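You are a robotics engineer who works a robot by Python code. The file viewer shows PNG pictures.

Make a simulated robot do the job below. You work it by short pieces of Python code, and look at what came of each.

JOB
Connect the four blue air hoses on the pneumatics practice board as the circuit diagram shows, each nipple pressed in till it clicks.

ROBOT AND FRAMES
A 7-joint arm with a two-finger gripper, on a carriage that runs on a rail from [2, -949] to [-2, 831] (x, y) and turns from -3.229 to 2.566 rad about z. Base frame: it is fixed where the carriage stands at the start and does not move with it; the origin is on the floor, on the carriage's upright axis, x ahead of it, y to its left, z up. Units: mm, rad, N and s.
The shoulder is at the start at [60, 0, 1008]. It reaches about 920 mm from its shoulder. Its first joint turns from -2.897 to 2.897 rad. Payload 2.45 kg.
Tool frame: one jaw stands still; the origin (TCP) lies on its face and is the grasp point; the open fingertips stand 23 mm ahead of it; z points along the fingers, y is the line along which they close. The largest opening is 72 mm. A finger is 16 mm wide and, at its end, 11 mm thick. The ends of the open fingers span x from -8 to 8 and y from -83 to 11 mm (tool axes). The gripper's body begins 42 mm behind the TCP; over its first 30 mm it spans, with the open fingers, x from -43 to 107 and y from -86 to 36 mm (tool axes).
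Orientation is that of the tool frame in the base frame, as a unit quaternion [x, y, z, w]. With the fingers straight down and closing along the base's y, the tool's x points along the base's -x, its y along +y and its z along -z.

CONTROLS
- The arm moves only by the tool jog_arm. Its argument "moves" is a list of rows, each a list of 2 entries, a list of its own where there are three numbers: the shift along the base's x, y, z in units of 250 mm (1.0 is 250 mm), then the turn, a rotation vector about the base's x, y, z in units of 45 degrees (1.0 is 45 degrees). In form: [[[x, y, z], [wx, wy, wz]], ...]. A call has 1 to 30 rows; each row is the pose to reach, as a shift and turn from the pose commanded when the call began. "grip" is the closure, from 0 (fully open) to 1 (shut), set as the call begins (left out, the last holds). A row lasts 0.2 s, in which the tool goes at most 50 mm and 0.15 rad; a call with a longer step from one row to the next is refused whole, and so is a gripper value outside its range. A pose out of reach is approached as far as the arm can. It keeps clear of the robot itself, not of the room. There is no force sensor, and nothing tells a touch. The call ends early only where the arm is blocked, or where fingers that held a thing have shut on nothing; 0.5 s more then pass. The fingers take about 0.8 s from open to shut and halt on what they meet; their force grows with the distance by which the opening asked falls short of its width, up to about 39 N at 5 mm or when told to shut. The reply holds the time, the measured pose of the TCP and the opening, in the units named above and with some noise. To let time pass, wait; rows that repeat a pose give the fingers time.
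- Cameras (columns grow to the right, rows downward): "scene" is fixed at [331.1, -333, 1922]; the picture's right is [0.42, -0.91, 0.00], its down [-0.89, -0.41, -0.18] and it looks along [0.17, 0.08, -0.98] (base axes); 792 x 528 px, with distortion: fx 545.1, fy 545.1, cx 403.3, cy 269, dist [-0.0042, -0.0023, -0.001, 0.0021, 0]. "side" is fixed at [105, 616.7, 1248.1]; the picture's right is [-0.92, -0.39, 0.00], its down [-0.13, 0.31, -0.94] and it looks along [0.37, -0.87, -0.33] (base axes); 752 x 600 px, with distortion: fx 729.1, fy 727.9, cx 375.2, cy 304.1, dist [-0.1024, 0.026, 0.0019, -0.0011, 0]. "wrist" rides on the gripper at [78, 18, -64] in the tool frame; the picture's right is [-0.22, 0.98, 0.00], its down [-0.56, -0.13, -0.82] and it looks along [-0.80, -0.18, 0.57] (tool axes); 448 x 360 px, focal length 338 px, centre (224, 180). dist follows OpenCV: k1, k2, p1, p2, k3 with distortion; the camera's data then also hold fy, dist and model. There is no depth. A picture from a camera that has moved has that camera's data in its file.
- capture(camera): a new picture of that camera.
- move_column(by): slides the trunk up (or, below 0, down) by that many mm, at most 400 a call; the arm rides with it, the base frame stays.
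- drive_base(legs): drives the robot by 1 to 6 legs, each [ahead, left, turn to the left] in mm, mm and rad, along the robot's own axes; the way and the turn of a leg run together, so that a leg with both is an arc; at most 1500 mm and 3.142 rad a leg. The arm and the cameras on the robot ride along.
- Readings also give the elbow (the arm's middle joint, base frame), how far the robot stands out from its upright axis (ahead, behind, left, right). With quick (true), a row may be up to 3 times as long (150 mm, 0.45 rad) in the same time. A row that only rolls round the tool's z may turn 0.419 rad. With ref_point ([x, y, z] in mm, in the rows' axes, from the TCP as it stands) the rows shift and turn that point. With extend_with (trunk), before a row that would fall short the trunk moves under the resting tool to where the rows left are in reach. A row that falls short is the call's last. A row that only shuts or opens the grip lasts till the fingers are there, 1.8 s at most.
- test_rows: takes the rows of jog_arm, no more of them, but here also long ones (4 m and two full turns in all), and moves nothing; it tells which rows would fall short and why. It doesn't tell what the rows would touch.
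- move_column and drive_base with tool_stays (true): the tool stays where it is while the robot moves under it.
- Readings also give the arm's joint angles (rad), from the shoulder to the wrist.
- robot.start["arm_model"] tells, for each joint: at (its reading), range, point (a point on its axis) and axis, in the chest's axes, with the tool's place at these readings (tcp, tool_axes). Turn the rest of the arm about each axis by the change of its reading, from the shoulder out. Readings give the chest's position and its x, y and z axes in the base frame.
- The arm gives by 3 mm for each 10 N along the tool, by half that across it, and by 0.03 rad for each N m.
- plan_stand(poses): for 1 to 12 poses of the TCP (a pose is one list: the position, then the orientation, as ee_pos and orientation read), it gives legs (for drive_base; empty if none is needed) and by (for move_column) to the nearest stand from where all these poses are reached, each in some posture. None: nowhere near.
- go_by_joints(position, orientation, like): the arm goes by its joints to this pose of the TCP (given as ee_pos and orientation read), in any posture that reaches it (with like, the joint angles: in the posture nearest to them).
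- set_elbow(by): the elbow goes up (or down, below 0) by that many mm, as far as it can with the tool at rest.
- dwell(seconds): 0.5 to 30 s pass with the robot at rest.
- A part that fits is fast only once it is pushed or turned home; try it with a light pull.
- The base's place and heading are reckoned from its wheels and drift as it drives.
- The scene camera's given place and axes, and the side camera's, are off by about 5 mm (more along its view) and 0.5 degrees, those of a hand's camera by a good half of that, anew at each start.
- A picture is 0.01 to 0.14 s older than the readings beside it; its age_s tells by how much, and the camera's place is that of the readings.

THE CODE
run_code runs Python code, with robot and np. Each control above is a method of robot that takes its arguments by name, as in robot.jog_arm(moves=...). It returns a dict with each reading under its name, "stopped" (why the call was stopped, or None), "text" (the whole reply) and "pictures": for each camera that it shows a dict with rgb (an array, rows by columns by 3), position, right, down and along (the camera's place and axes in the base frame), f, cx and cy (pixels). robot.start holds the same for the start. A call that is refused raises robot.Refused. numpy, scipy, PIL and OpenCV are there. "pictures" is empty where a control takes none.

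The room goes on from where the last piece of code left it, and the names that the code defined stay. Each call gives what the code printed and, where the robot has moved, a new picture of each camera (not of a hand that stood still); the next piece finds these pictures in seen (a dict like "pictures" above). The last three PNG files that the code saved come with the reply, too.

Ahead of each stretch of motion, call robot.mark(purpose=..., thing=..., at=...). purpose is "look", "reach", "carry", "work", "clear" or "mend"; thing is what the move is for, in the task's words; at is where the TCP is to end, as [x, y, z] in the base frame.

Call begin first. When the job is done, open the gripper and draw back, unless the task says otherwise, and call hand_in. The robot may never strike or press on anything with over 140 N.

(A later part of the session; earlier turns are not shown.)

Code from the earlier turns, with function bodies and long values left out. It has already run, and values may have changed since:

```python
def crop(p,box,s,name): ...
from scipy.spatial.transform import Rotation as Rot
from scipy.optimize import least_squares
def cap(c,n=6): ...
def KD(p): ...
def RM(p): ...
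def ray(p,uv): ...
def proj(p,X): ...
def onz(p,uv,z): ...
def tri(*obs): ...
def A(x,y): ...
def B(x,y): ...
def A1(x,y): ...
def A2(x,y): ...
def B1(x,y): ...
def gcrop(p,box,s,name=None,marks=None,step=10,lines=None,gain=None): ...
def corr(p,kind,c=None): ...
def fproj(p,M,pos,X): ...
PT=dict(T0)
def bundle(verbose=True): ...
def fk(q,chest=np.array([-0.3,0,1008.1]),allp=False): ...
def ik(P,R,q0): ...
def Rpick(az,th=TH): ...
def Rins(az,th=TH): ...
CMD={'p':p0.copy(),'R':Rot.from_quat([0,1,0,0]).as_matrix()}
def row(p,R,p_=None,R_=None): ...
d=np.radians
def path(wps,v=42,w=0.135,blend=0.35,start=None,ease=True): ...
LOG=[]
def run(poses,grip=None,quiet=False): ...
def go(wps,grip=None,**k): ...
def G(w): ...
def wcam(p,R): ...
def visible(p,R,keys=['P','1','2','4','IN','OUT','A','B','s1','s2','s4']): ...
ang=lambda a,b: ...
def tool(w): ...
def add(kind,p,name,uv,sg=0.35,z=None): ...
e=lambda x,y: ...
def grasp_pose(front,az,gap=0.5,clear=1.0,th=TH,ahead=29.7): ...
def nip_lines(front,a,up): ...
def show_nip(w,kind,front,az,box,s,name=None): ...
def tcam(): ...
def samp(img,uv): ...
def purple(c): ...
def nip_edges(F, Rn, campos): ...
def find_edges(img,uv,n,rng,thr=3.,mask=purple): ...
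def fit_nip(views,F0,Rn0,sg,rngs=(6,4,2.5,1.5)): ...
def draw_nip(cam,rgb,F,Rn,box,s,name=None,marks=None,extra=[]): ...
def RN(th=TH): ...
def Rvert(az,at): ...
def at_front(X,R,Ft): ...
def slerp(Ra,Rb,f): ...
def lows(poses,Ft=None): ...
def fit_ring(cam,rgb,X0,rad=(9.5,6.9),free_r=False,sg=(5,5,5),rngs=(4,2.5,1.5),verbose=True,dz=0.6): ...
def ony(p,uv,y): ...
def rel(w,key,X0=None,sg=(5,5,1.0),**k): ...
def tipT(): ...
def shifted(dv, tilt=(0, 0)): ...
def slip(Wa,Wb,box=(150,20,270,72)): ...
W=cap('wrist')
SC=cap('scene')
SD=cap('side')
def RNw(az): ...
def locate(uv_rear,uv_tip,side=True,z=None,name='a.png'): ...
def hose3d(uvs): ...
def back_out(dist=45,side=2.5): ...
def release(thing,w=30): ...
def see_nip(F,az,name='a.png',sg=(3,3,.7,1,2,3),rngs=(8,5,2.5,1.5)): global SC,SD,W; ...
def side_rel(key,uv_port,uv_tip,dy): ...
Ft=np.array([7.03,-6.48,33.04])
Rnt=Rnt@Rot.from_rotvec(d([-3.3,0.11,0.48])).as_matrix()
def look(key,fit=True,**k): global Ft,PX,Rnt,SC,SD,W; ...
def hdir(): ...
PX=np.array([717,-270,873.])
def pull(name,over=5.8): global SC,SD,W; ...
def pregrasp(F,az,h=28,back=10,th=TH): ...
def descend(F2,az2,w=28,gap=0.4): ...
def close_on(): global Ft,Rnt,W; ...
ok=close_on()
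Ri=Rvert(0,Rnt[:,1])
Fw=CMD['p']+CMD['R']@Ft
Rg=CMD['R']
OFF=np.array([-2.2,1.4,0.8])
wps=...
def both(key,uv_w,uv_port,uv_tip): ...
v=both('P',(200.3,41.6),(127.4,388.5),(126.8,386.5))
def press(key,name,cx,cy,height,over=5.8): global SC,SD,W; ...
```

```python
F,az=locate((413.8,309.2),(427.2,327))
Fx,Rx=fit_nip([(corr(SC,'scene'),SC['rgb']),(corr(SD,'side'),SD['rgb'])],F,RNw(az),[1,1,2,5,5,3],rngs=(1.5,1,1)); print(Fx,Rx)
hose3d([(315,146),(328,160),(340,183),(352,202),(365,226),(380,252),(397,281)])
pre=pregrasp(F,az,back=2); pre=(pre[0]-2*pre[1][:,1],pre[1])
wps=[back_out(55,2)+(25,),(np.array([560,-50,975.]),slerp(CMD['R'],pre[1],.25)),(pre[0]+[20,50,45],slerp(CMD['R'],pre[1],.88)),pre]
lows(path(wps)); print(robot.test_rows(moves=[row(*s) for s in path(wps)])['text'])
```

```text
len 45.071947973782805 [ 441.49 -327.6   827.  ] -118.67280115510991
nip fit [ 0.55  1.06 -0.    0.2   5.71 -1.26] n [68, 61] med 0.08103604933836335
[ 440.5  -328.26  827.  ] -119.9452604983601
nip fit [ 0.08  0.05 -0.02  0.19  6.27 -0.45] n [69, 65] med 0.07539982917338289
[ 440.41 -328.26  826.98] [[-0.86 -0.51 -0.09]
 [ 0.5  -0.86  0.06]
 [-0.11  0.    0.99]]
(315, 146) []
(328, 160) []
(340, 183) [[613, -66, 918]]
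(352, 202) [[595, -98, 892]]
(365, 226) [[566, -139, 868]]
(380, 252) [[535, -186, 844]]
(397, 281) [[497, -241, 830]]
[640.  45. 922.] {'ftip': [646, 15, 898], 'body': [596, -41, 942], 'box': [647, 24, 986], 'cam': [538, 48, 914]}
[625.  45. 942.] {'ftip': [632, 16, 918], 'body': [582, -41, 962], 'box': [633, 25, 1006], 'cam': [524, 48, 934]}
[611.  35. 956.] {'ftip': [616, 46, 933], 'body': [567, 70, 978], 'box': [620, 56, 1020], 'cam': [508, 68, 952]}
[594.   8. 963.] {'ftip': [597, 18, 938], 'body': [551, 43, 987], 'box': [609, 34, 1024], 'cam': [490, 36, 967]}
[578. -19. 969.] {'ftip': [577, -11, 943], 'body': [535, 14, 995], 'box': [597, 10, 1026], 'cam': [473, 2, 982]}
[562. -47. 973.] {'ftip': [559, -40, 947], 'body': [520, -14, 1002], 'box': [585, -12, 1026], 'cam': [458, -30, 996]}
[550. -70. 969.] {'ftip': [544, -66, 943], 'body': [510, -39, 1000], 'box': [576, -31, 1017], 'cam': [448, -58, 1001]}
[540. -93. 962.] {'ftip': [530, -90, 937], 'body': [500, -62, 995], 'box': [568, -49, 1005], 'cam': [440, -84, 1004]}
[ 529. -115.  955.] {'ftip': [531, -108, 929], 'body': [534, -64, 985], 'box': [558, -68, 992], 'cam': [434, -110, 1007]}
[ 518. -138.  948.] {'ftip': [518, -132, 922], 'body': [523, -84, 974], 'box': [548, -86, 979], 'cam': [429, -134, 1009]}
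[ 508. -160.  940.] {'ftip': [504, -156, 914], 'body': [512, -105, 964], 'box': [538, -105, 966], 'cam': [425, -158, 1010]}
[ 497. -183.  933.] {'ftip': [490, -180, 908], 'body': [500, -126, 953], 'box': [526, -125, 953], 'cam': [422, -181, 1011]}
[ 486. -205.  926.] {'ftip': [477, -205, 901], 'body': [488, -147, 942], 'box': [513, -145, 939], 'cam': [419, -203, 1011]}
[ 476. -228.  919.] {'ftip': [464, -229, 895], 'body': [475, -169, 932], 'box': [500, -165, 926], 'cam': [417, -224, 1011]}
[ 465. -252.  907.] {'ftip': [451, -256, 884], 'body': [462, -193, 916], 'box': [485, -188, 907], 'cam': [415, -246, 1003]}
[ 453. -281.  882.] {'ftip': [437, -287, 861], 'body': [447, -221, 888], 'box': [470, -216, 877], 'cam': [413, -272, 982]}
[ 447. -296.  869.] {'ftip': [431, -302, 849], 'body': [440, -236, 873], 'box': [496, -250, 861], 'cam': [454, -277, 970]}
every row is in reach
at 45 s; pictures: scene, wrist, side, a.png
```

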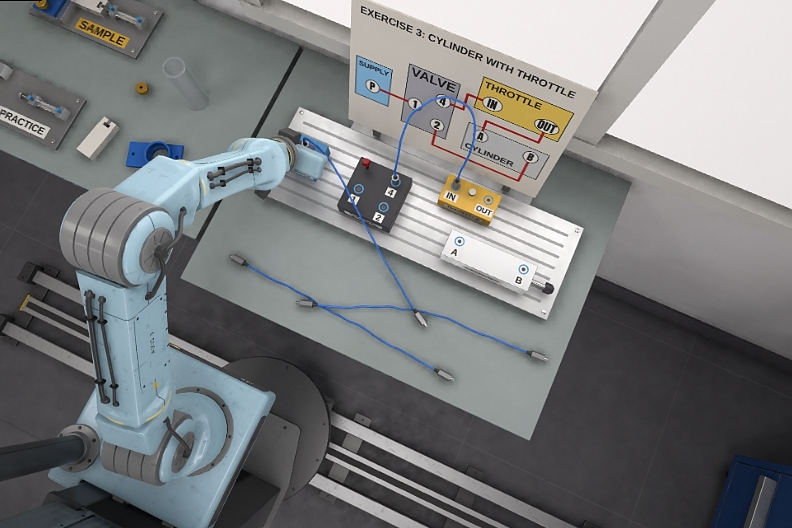

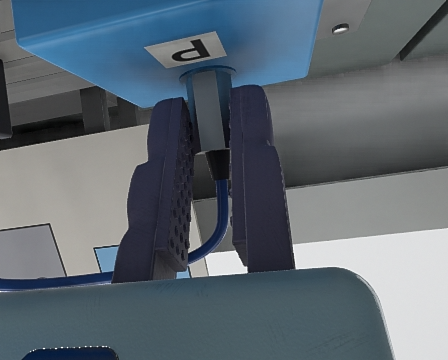

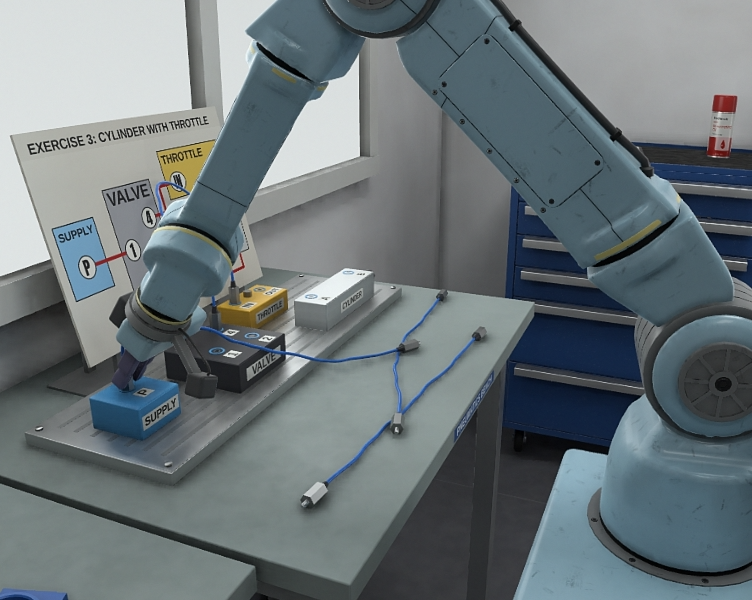

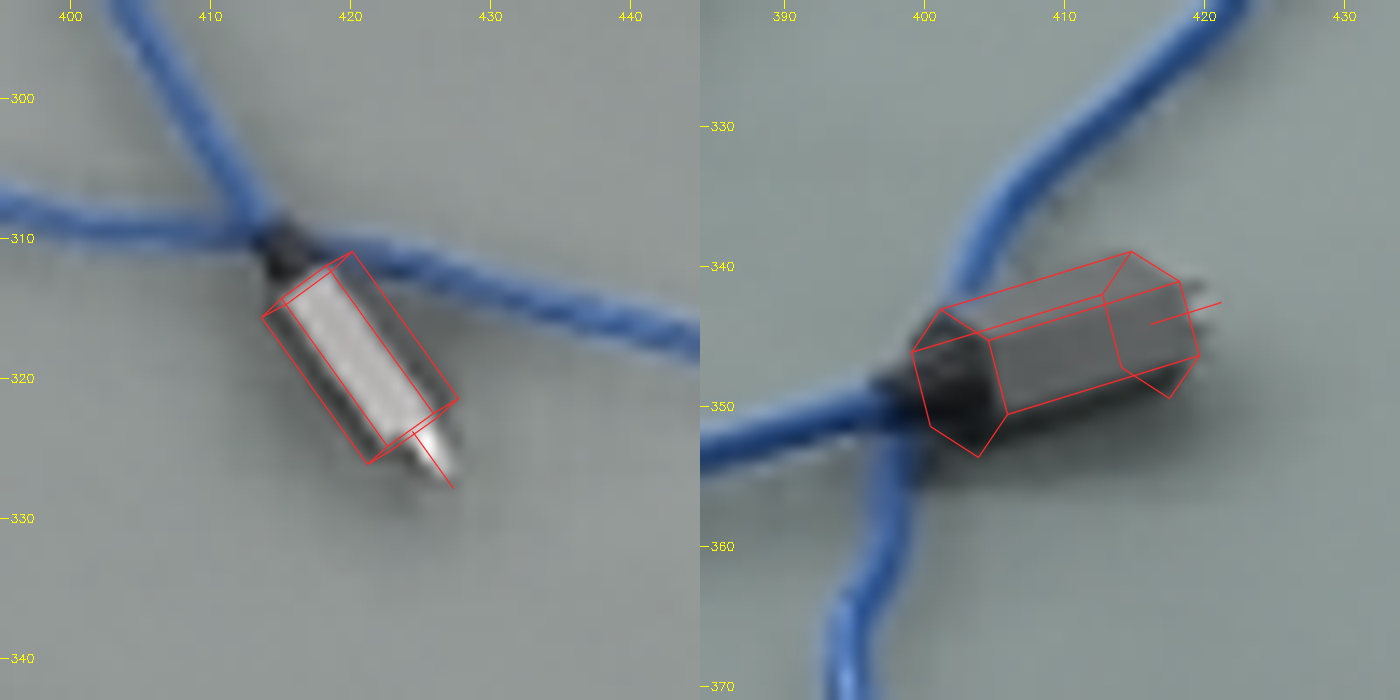

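```python
release('second hose nipple in supply port P',w=22)
robot.mark(purpose='reach',thing='other nipple of the second blue hose',at=grasp_pose(F,az)[0].tolist())
wps[0]=back_out(55,2)+(25,)
r=go(wps)
F2,az2=see_nip(F+[0,2,0.5],az,sg=(3,3,.7,.5,4,3),rngs=(5,2.5,1.5))
```

```text
t 45.9 ee [648.2, 45.0, 907.0] err [-0.72 -0.61 -0.39] rot mrad [-0.7   0.52  3.01] w 22.2 q [-0.162, 0.658, -0.099, 1.908, -0.332, -0.038, 0.457] stop None
t 49.8 ee [449.1, -296.0, 866.1] err [ 1.94 -0.49 -2.65] rot mrad [ 0.26 -3.53  1.73] w 22.2 q [0.239, 0.836, -0.148, 1.895, -1.393, 1.166, -0.833] stop None
nip fit [ 0.42 -0.5  -0.17 -0.12  8.12  0.14] n [50] med 0.11512869517120423
F [ 440.39 -325.62  827.33] az -119.79770465420067 tool-cmd [ 1.92  0.99 -1.62] F in cmd frame [ 438.47 -326.61  828.94] in tool [-14.48  -7.86  48.53]
at 50 s; pictures: scene, wrist, side, a.png
```

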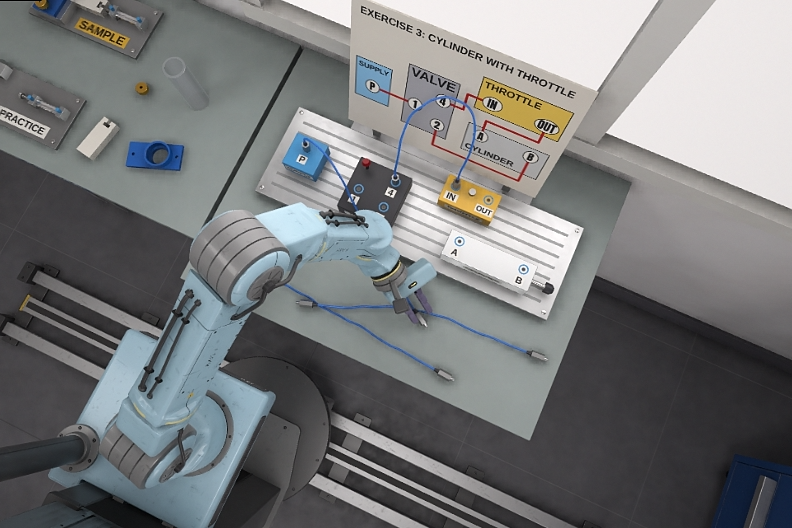

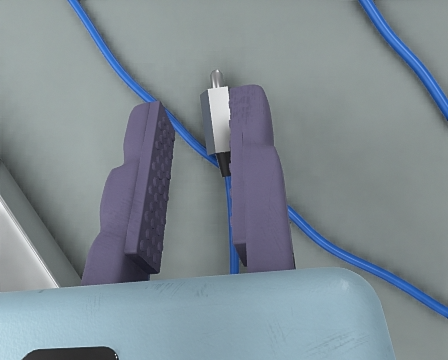

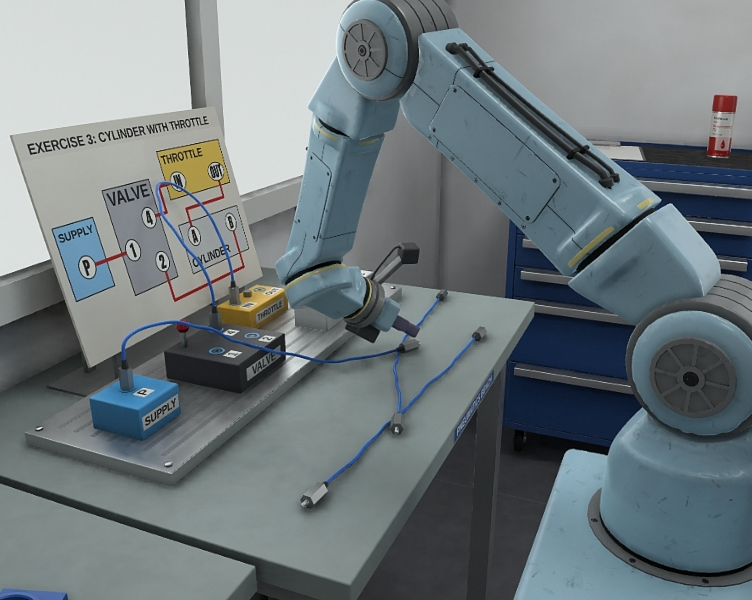

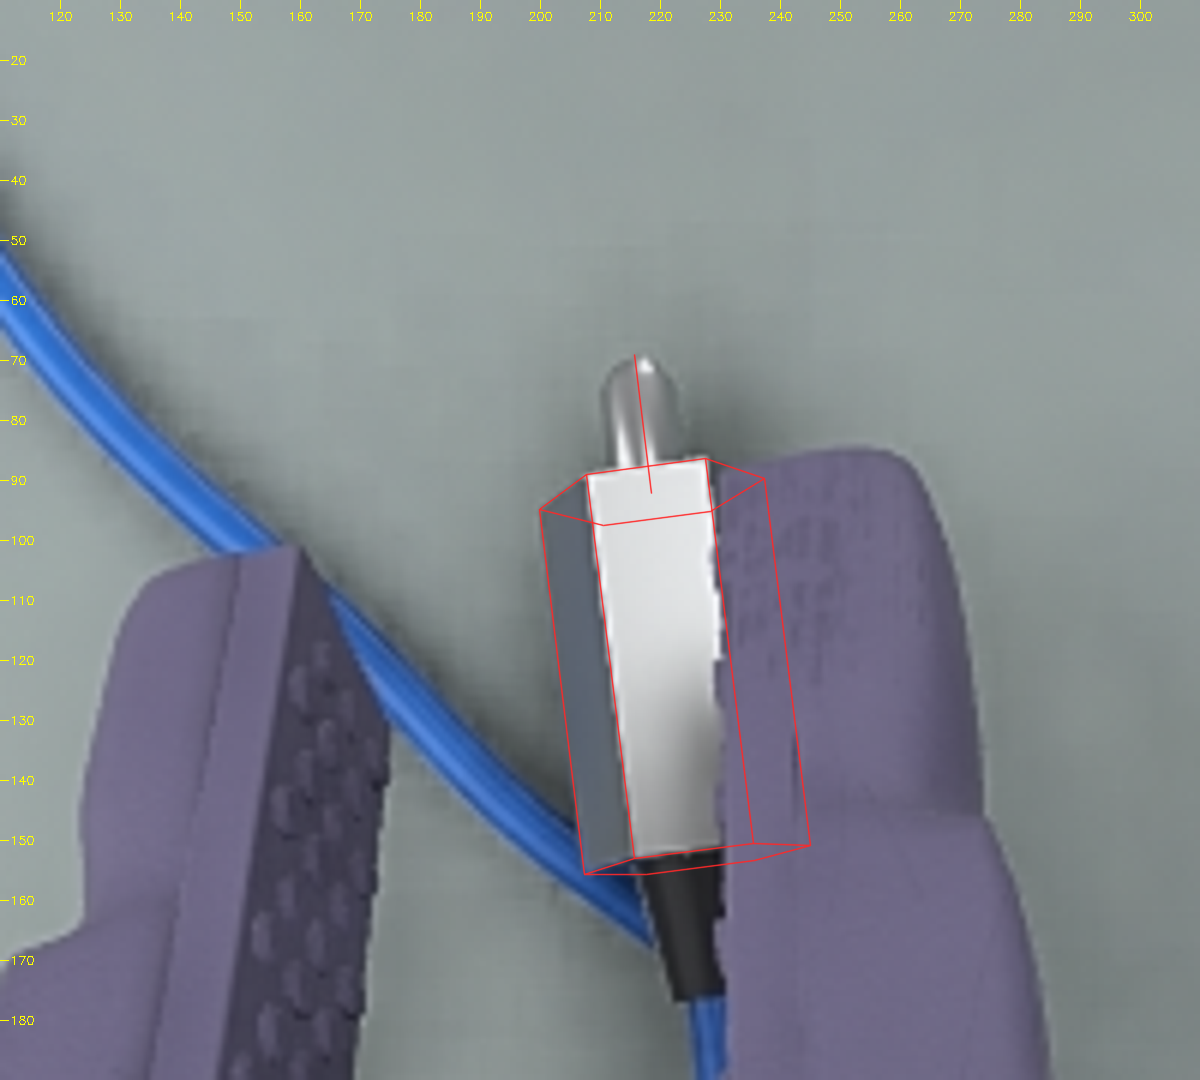

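```python
Rnw=RNw(az2)@Rot.from_rotvec([0,d(8),0]).as_matrix(); gR=Rnw@RN().T
Ftd=RN()[:,1]*28.3-RN()[:,2]*14.5+[0,-8.4,0]
Fc=np.array([439.1,-326.3,828.0]); gp=Fc-gR@Ftd
print(gp,[(gp+gR@[-8,y,23]).round(1) for y in (9,1,-21,-30)])
r=go([(gp+[0,0,11]+0.8*gR[:,1],gR,20),(gp+[0,0,1],gR,6)],blend=.15)
def in_hand(Ftd):
    global W
    W=cap('wrist'); Fq,Rq=fit_nip([(tcam(),W['rgb'])],Ftd,RN(),[2,3,1.5,.5,3,2],rngs=(6,4,2.5,1.5))
    print('nipple in tool: side, ahead, up',RN().T@Fq); draw_nip(tcam(),W['rgb'],Fq,Rq,(110,10,310,190),6,'a.png'); return Fq,Rq
Fq,Rq=in_hand(Ftd)
```

```text
[ 444.19 -296.61  841.19] [array([ 431.8, -305.9,  820.4]), array([ 438.6, -309.8,  821.5]), array([ 457.5, -320.7,  824.6]), array([ 465.3, -325.1,  825.8])]
t 50.9 ee [446.0, -297.0, 842.3] err [ 1.81 -0.39  0.11] rot mrad [ 2.23  3.75 -4.44] w 22.2 q [0.236, 0.878, -0.15, 1.943, -1.499, 1.089, -0.552] stop None
nip fit [-0.44 -0.1  -0.7  -0.7   4.6   1.19] n [73] med 0.14277817253740194
nipple in tool: side, ahead, up [ -8.84  28.2  -15.2 ]
at 51 s; pictures: scene, wrist, side, a.png
```

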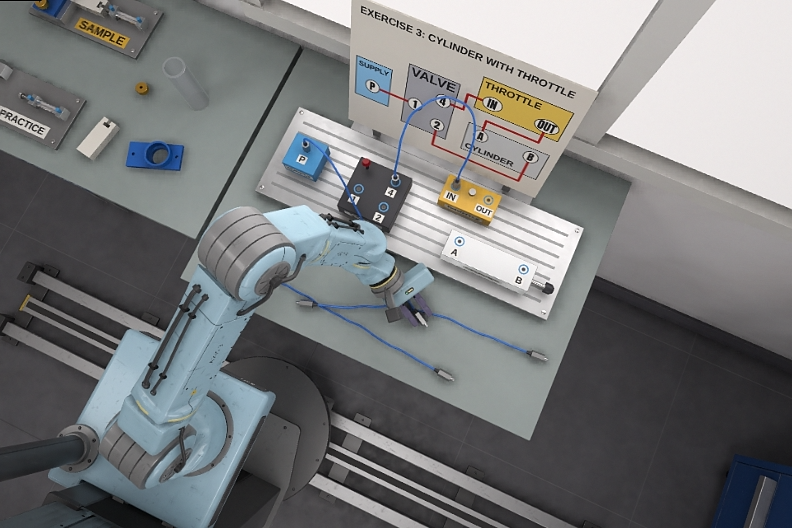

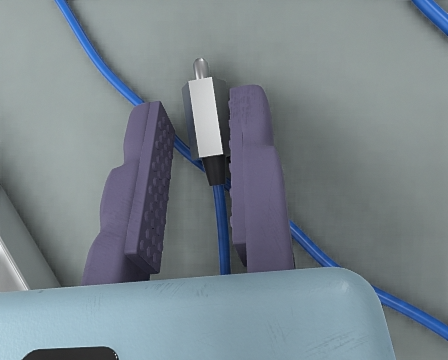

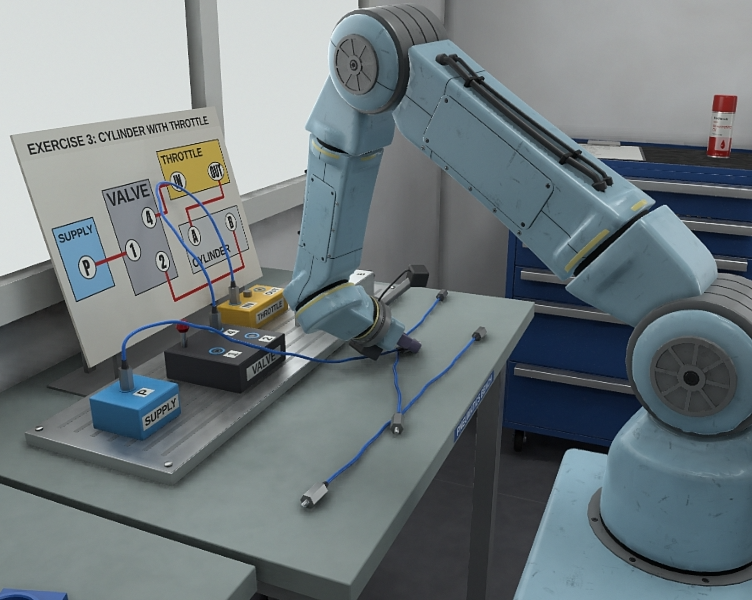

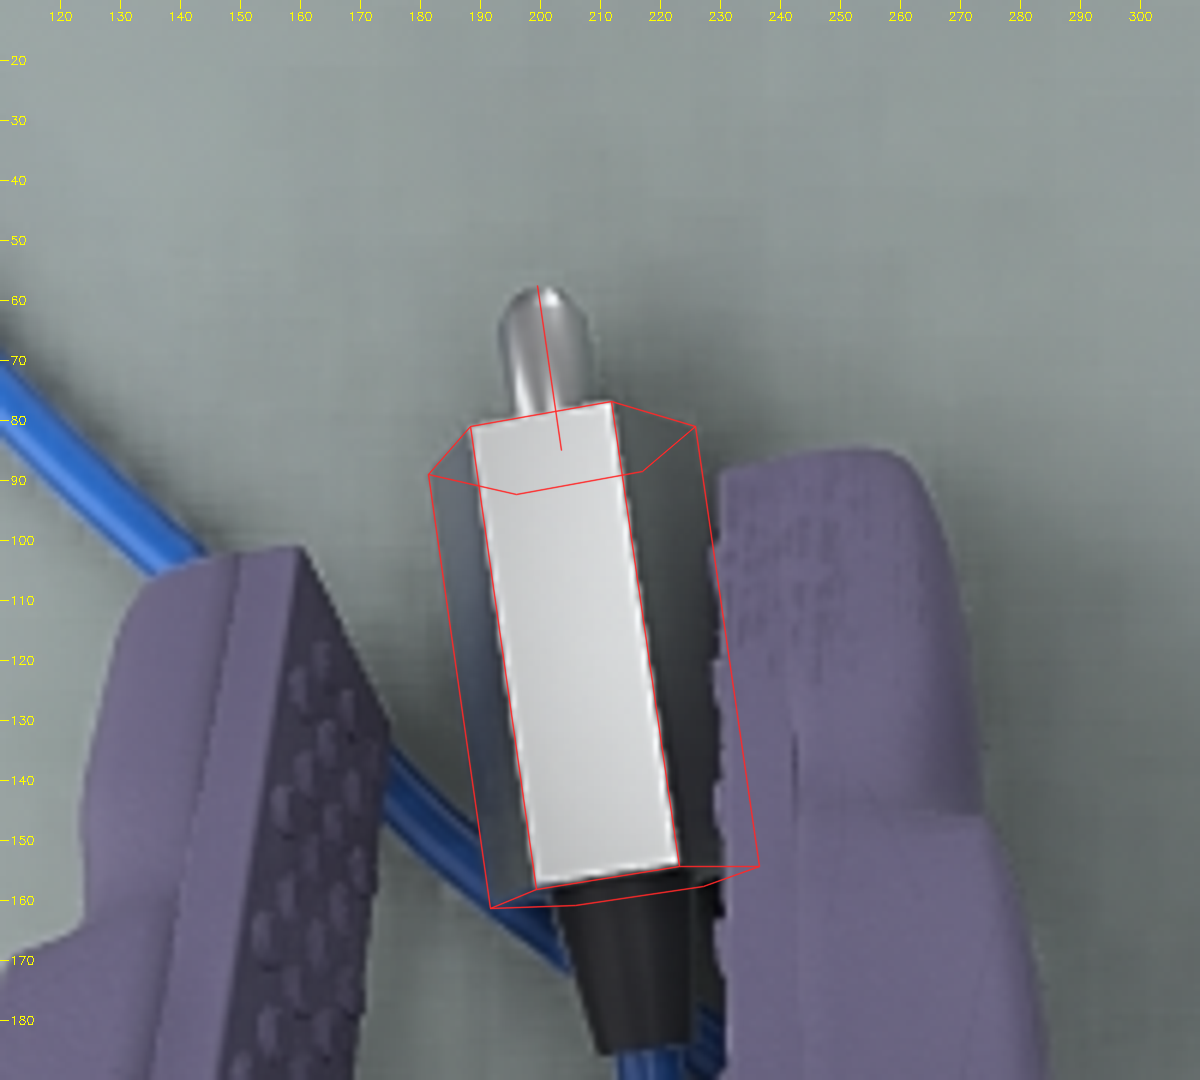

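```python
r=run([(CMD['p']+[0,0,-1.2]-0.4*gR[:,1],gR)])
def close_on(F0=(6.5,-6.35,32.4)):
    global Ft,Rnt,W
    r=run([(CMD['p'],CMD['R'])],grip=1.0); W=cap('wrist'); F0=np.array(F0)
    Ft,Rnt=fit_nip([(tcam(),W['rgb'])],F0,RN(),[1,3,.7,.4,2.5,1],rngs=(4,2.5,1.5)); print('Ft',Ft,RN().T@Ft,Rnt[:,1])
    draw_nip(tcam(),W['rgb'],Ft,Rnt,(130,40,280,190),6,'c.png')
    return 13<r['grip_width']<16.5 and np.linalg.norm(Ft-F0)<2.5 and ang(Rnt,RN())<d(8)
ok=close_on(RN()@[-6.4,28.2,-14.2]); print(ok)
```

```text
t 51.3 ee [445.7, -298.0, 840.3] err [ 1.16 -1.2  -0.75] rot mrad [ 1.23  4.01 -7.4 ] w 22.2 q [0.236, 0.88, -0.15, 1.943, -1.499, 1.087, -0.55] stop None
t 52.1 ee [445.7, -298.0, 840.4] err [ 1.16 -1.2  -0.65] rot mrad [ 1.23  4.01 -7.4 ] w 14.5 q [0.236, 0.88, -0.15, 1.943, -1.499, 1.087, -0.55] stop None
nip fit [-0.08  0.16 -0.2  -0.15  3.59 -0.23] n [58] med 0.12690183049886236
Ft [ 4.48 -6.48 31.49] [ -6.48  28.36 -14.4 ] [0.57 0.   0.82]
True
at 52 s; pictures: scene, wrist, side, c.png
```

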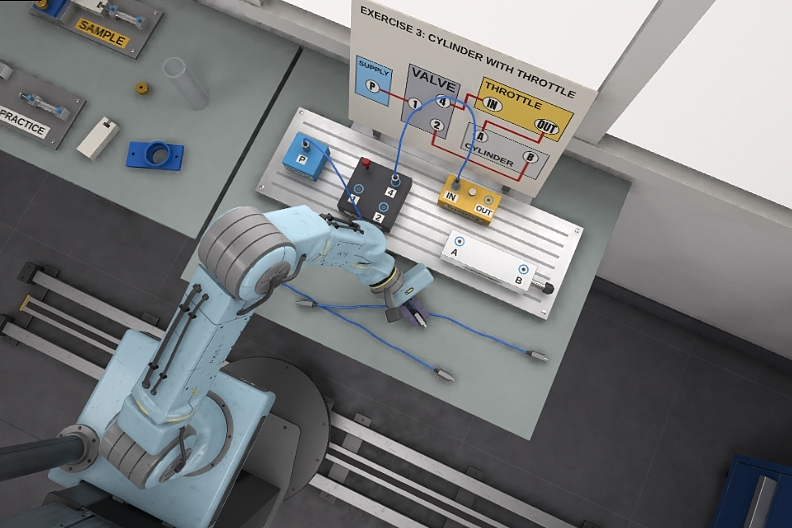

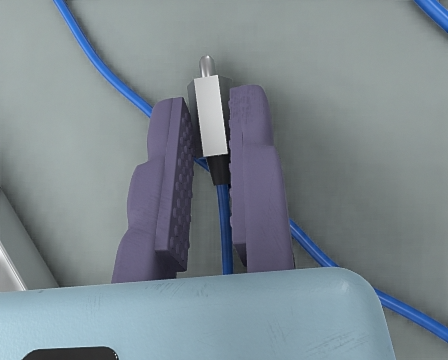

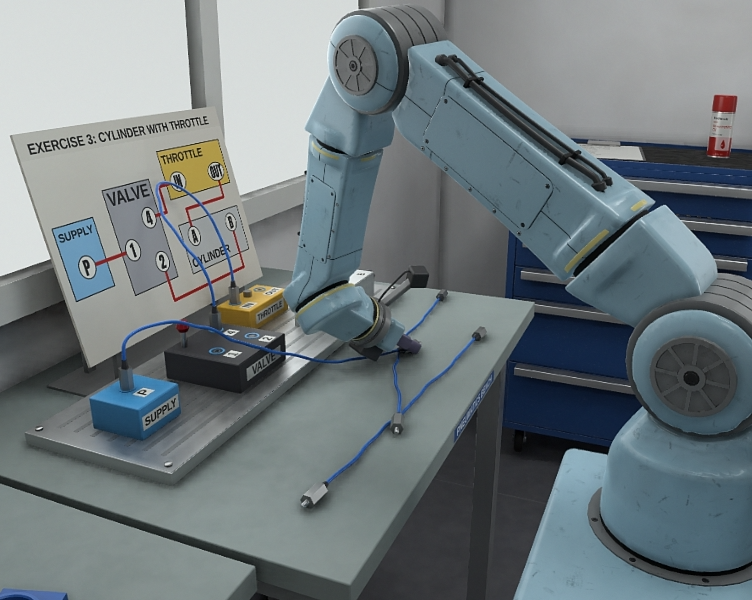

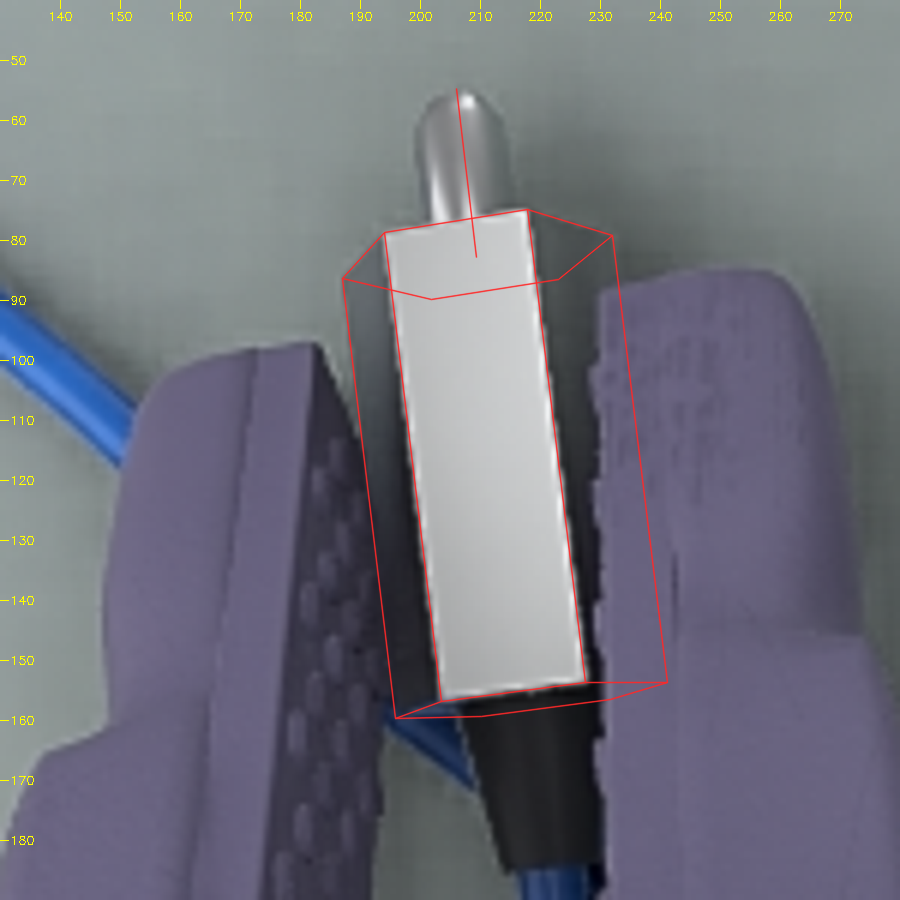

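```python
Ri=Rvert(0,Rnt[:,1]); Fw=CMD['p']+CMD['R']@Ft; Rg=CMD['R']
wps=[at_front(Fw+[4,7,32],Rg,Ft)+(22,),at_front([485,-245,905],slerp(Rg,Ri,.33),Ft),at_front([540,-150,925],slerp(Rg,Ri,.72),Ft),at_front([592,-101,912],slerp(Rg,Ri,.97),Ft),at_front(PT['1']+OFF+[-5,0,15.5],Ri,Ft)+(15,)]
lows(path(wps)[-8:],Ft)
robot.mark(purpose='carry',thing='second hose nipple to valve port 1',at=at_front(PT['1'],Ri,Ft)[0].tolist())
r=go(wps)
dv=look('1',X0=PT['1']+OFF,rngs=(8,4,2.5,1.5))
```

```text
[ 533. -162.  922.] {'ftip': [523, -145, 926], 'body': [488, -115, 980], 'box': [555, -107, 998], 'cam': [426, -134, 982]}
[ 546. -145.  923.] {'ftip': [536, -128, 927], 'body': [498, -100, 980], 'box': [562, -97, 1005], 'cam': [435, -115, 974]}
[ 561. -130.  919.] {'ftip': [552, -113, 923], 'body': [510, -86, 974], 'box': [572, -88, 1005], 'cam': [447, -97, 962]}
[ 576. -116.  916.] {'ftip': [568, -98, 920], 'body': [522, -72, 968], 'box': [580, -80, 1005], 'cam': [461, -79, 949]}
[ 591. -103.  911.] {'ftip': [583, -86, 916], 'body': [535, -60, 962], 'box': [589, -73, 1003], 'cam': [475, -63, 937]}
[604. -98. 905.] {'ftip': [596, -80, 909], 'body': [547, -55, 954], 'box': [600, -70, 996], 'cam': [488, -57, 927]}
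[616. -95. 897.] {'ftip': [609, -77, 902], 'body': [559, -52, 946], 'box': [611, -68, 989], 'cam': [500, -53, 918]}
[623. -93. 893.] {'ftip': [615, -76, 898], 'body': [565, -51, 942], 'box': [616, -66, 985], 'cam': [506, -51, 914]}
t 56.1 ee [609.6, -87.6, 921.4] err [ 1.36 -0.89 -0.08] rot mrad [ 0.04  3.12 -1.21] w 14.5 q [0.325, 0.581, 0.173, 2.021, -0.372, -0.061, 0.199] stop None
nip fit [-0.04 -0.08  0.05  0.07 -0.64  0.54] n [47] med 0.11165537915377764
Ft [ 4.47 -6.52 31.39] [ 0.57 -0.01  0.82]
ring [-0.3  -0.75 -0.79 10.2   7.12] [72, 72] med 0.13
port [627.25 -94.05 876.82] tip [623.33 -93.91 882.92] port-tip [ 3.92 -0.14 -6.1 ] axis [-0.31 -0.64]
at 56 s; pictures: scene, wrist, side, a.png
```

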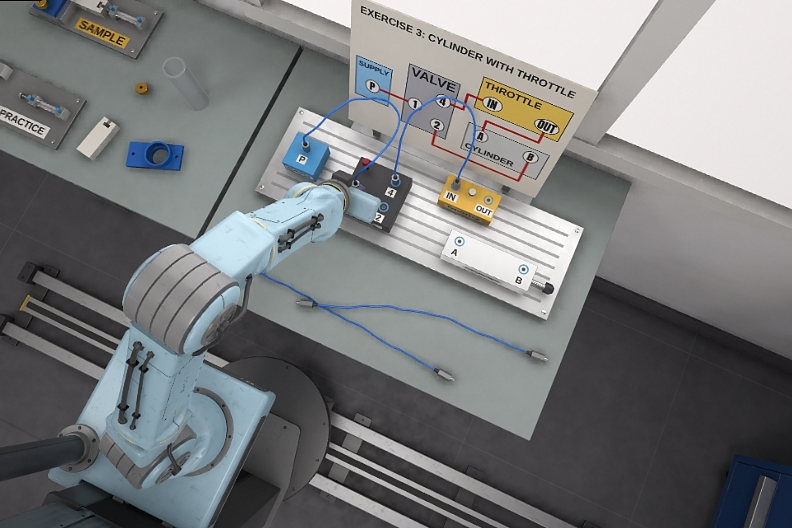

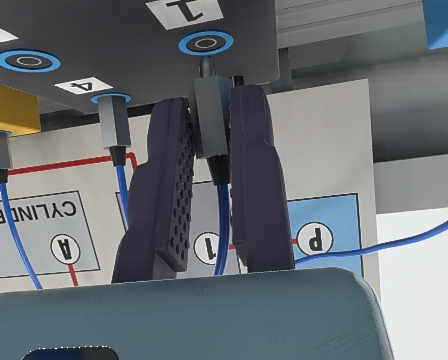

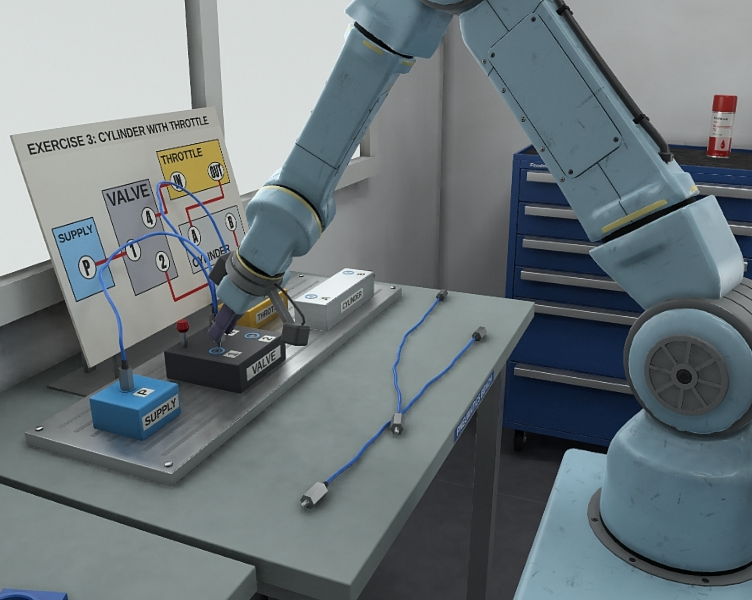

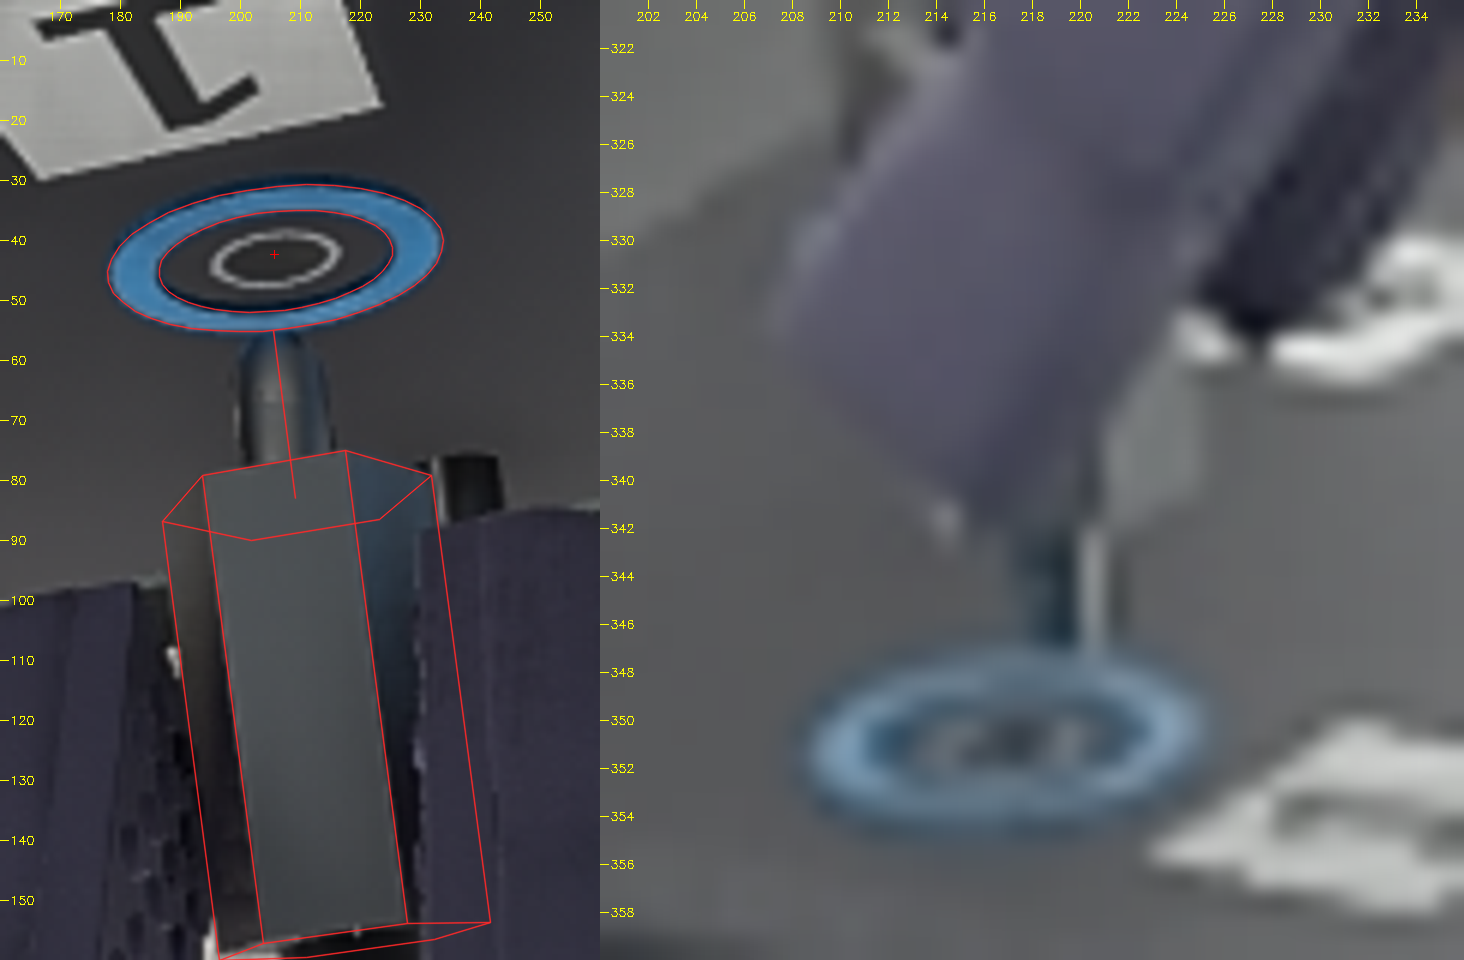

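```python
v=both('1',(205.8,42.8),(216.8,350.9),(219.7,347.3))
r=go([shifted([(v[0]+dv[0]+1.3)/2,v[1]-.2,v[2]+2.8],(0,-.4))],v=7)
dv=look('1',X0=PX)
```

```text
both [ 5.33 -0.41 -6.52] [-0.    0.08  0.04  0.43]
t 56.8 ee [614.0, -87.3, 917.6] err [ 0.49  0.29 -0.21] rot mrad [0.69 0.62 1.19] w 14.5 q [0.333, 0.599, 0.187, 2.005, -0.374, -0.061, 0.199] stop None
nip fit [-0.05  0.02  0.06  0.08  0.47 -0.04] n [40] med 0.12006593464681788
Ft [ 4.54 -6.57 31.37] [ 0.57 -0.    0.82]
ring [-0.18  0.33  0.18 10.2   7.12] [66, 69] med 0.23
port [627.07 -93.72 877.  ] tip [628.38 -93.13 879.  ] port-tip [-1.31 -0.59 -2.  ] axis [-0.28 -0.1 ]
at 57 s; pictures: scene, wrist, side, a.png
```

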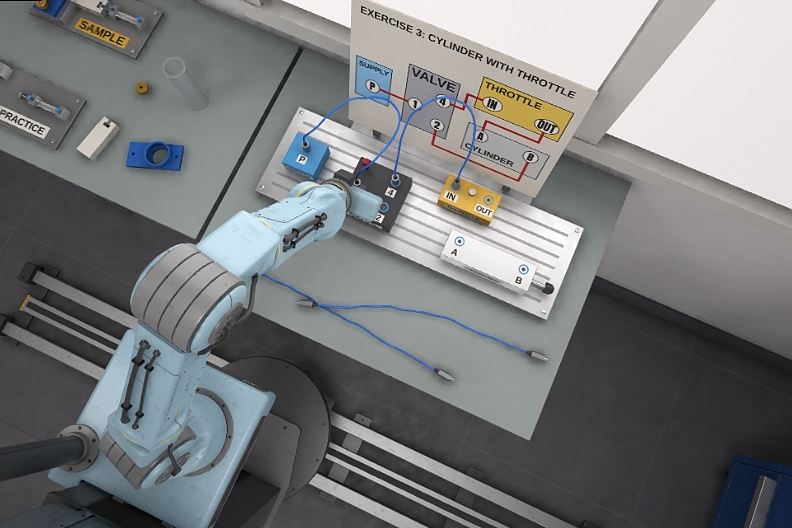

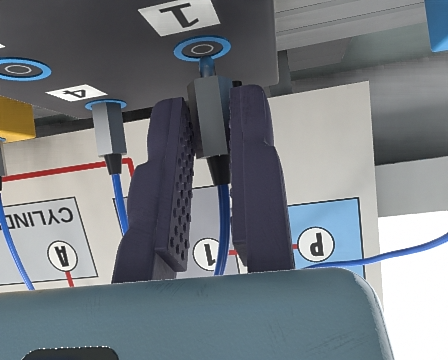

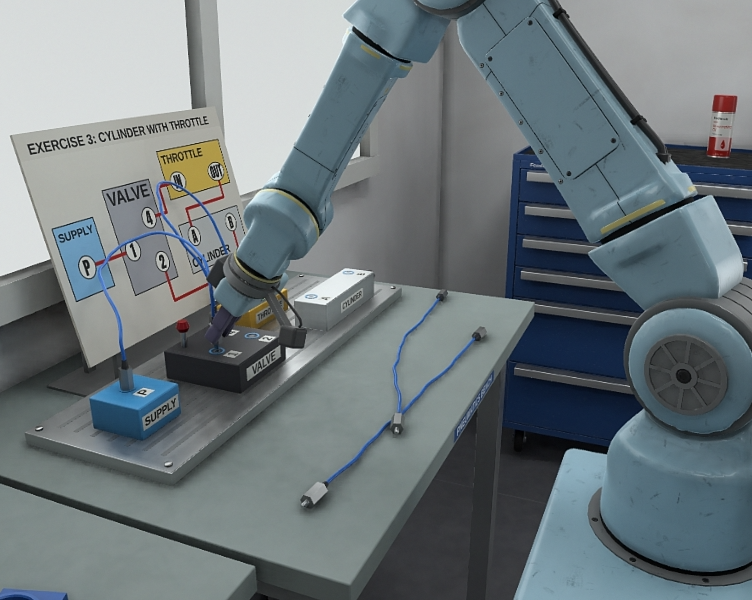

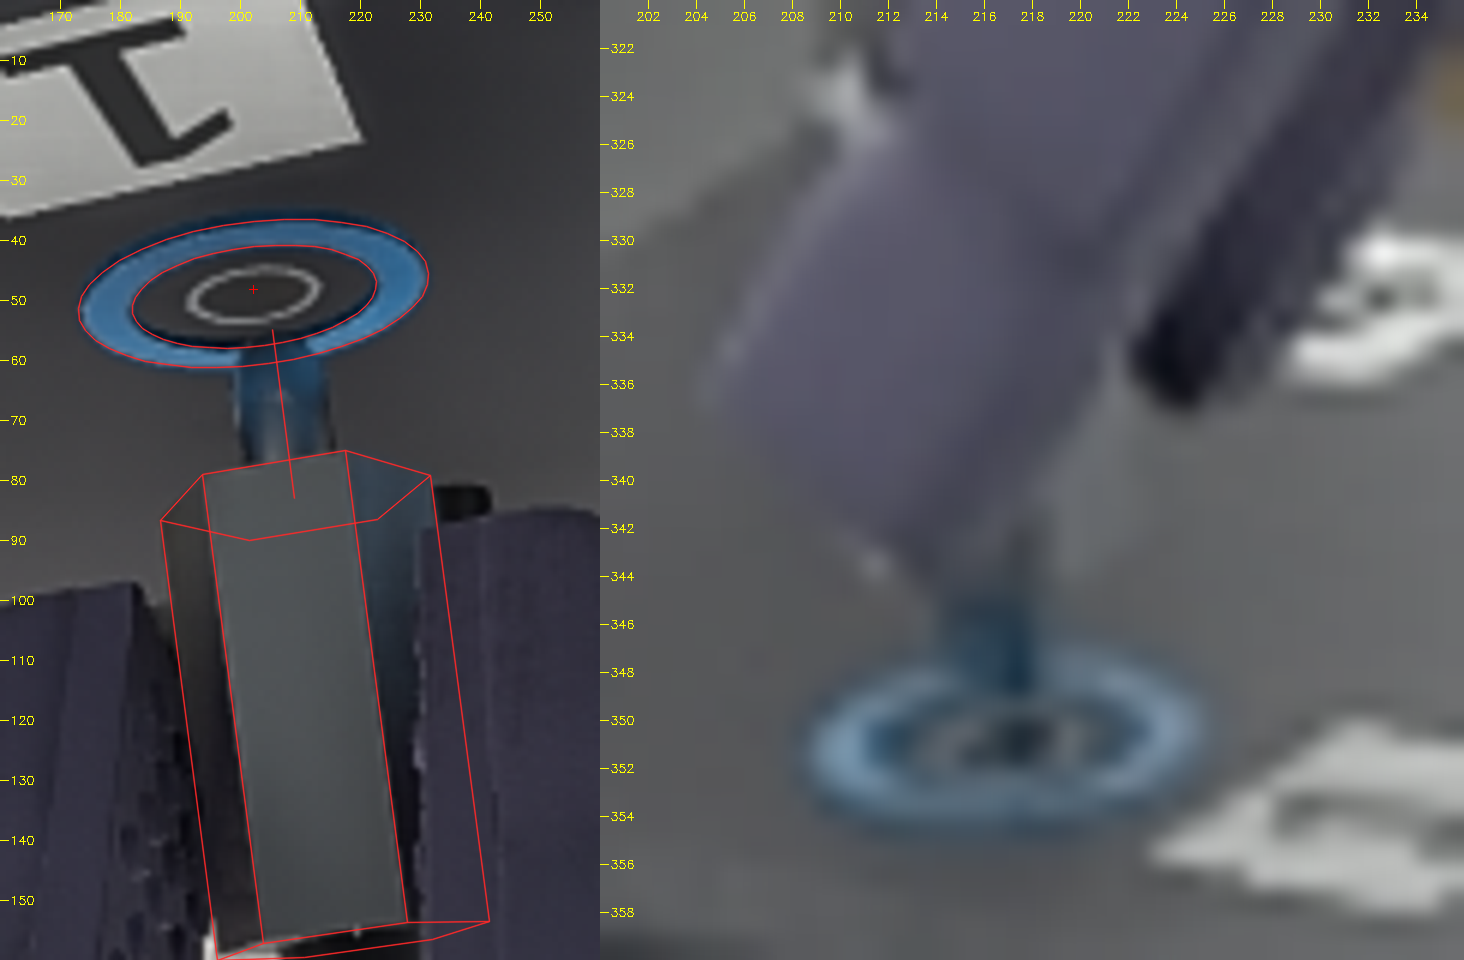

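```python
if press('1','valve port 1',0,-.8,2.3): pull('valve port 1')
F,az=locate((528.5,353.5),(550,359),name='b.png')
gcrop(SC,(280,280,360,335),14,'c.png',step=5)
```

```text
t 58.3 ee [613.2, -88.9, 904.6] err [-1.51 -0.51  4.89] rot mrad [-1.82 -9.52  2.49] w 14.5 q [0.314, 0.621, 0.155, 2.016, -0.354, -0.115, 0.206] stop None
depth 10.418152638944957
t 58.8 ee [613.6, -89.1, 904.8] err [ 0.09 -0.71 -3.31] rot mrad [2.6  5.03 1.8 ] w 14.5 q [0.328, 0.62, 0.173, 2.011, -0.363, -0.091, 0.201] stop None
shift of block, of nipple in the hand picture (mm): [(array([-0.09, -0.42]), 1.0), (array([-0.05, -0.05]), 1.0)]
len 43.73562602847005 [ 479.19 -575.99  827.  ] -79.7646234950816
nip fit [ 1.84 -0.56 -1.17  0.67  1.34 -6.44] n [43, 49] med 0.11748010722679535
[ 477.28 -575.77  825.83] -86.21211336891207
at 59 s; pictures: scene, wrist, side, a.png, b.png, c.png
```

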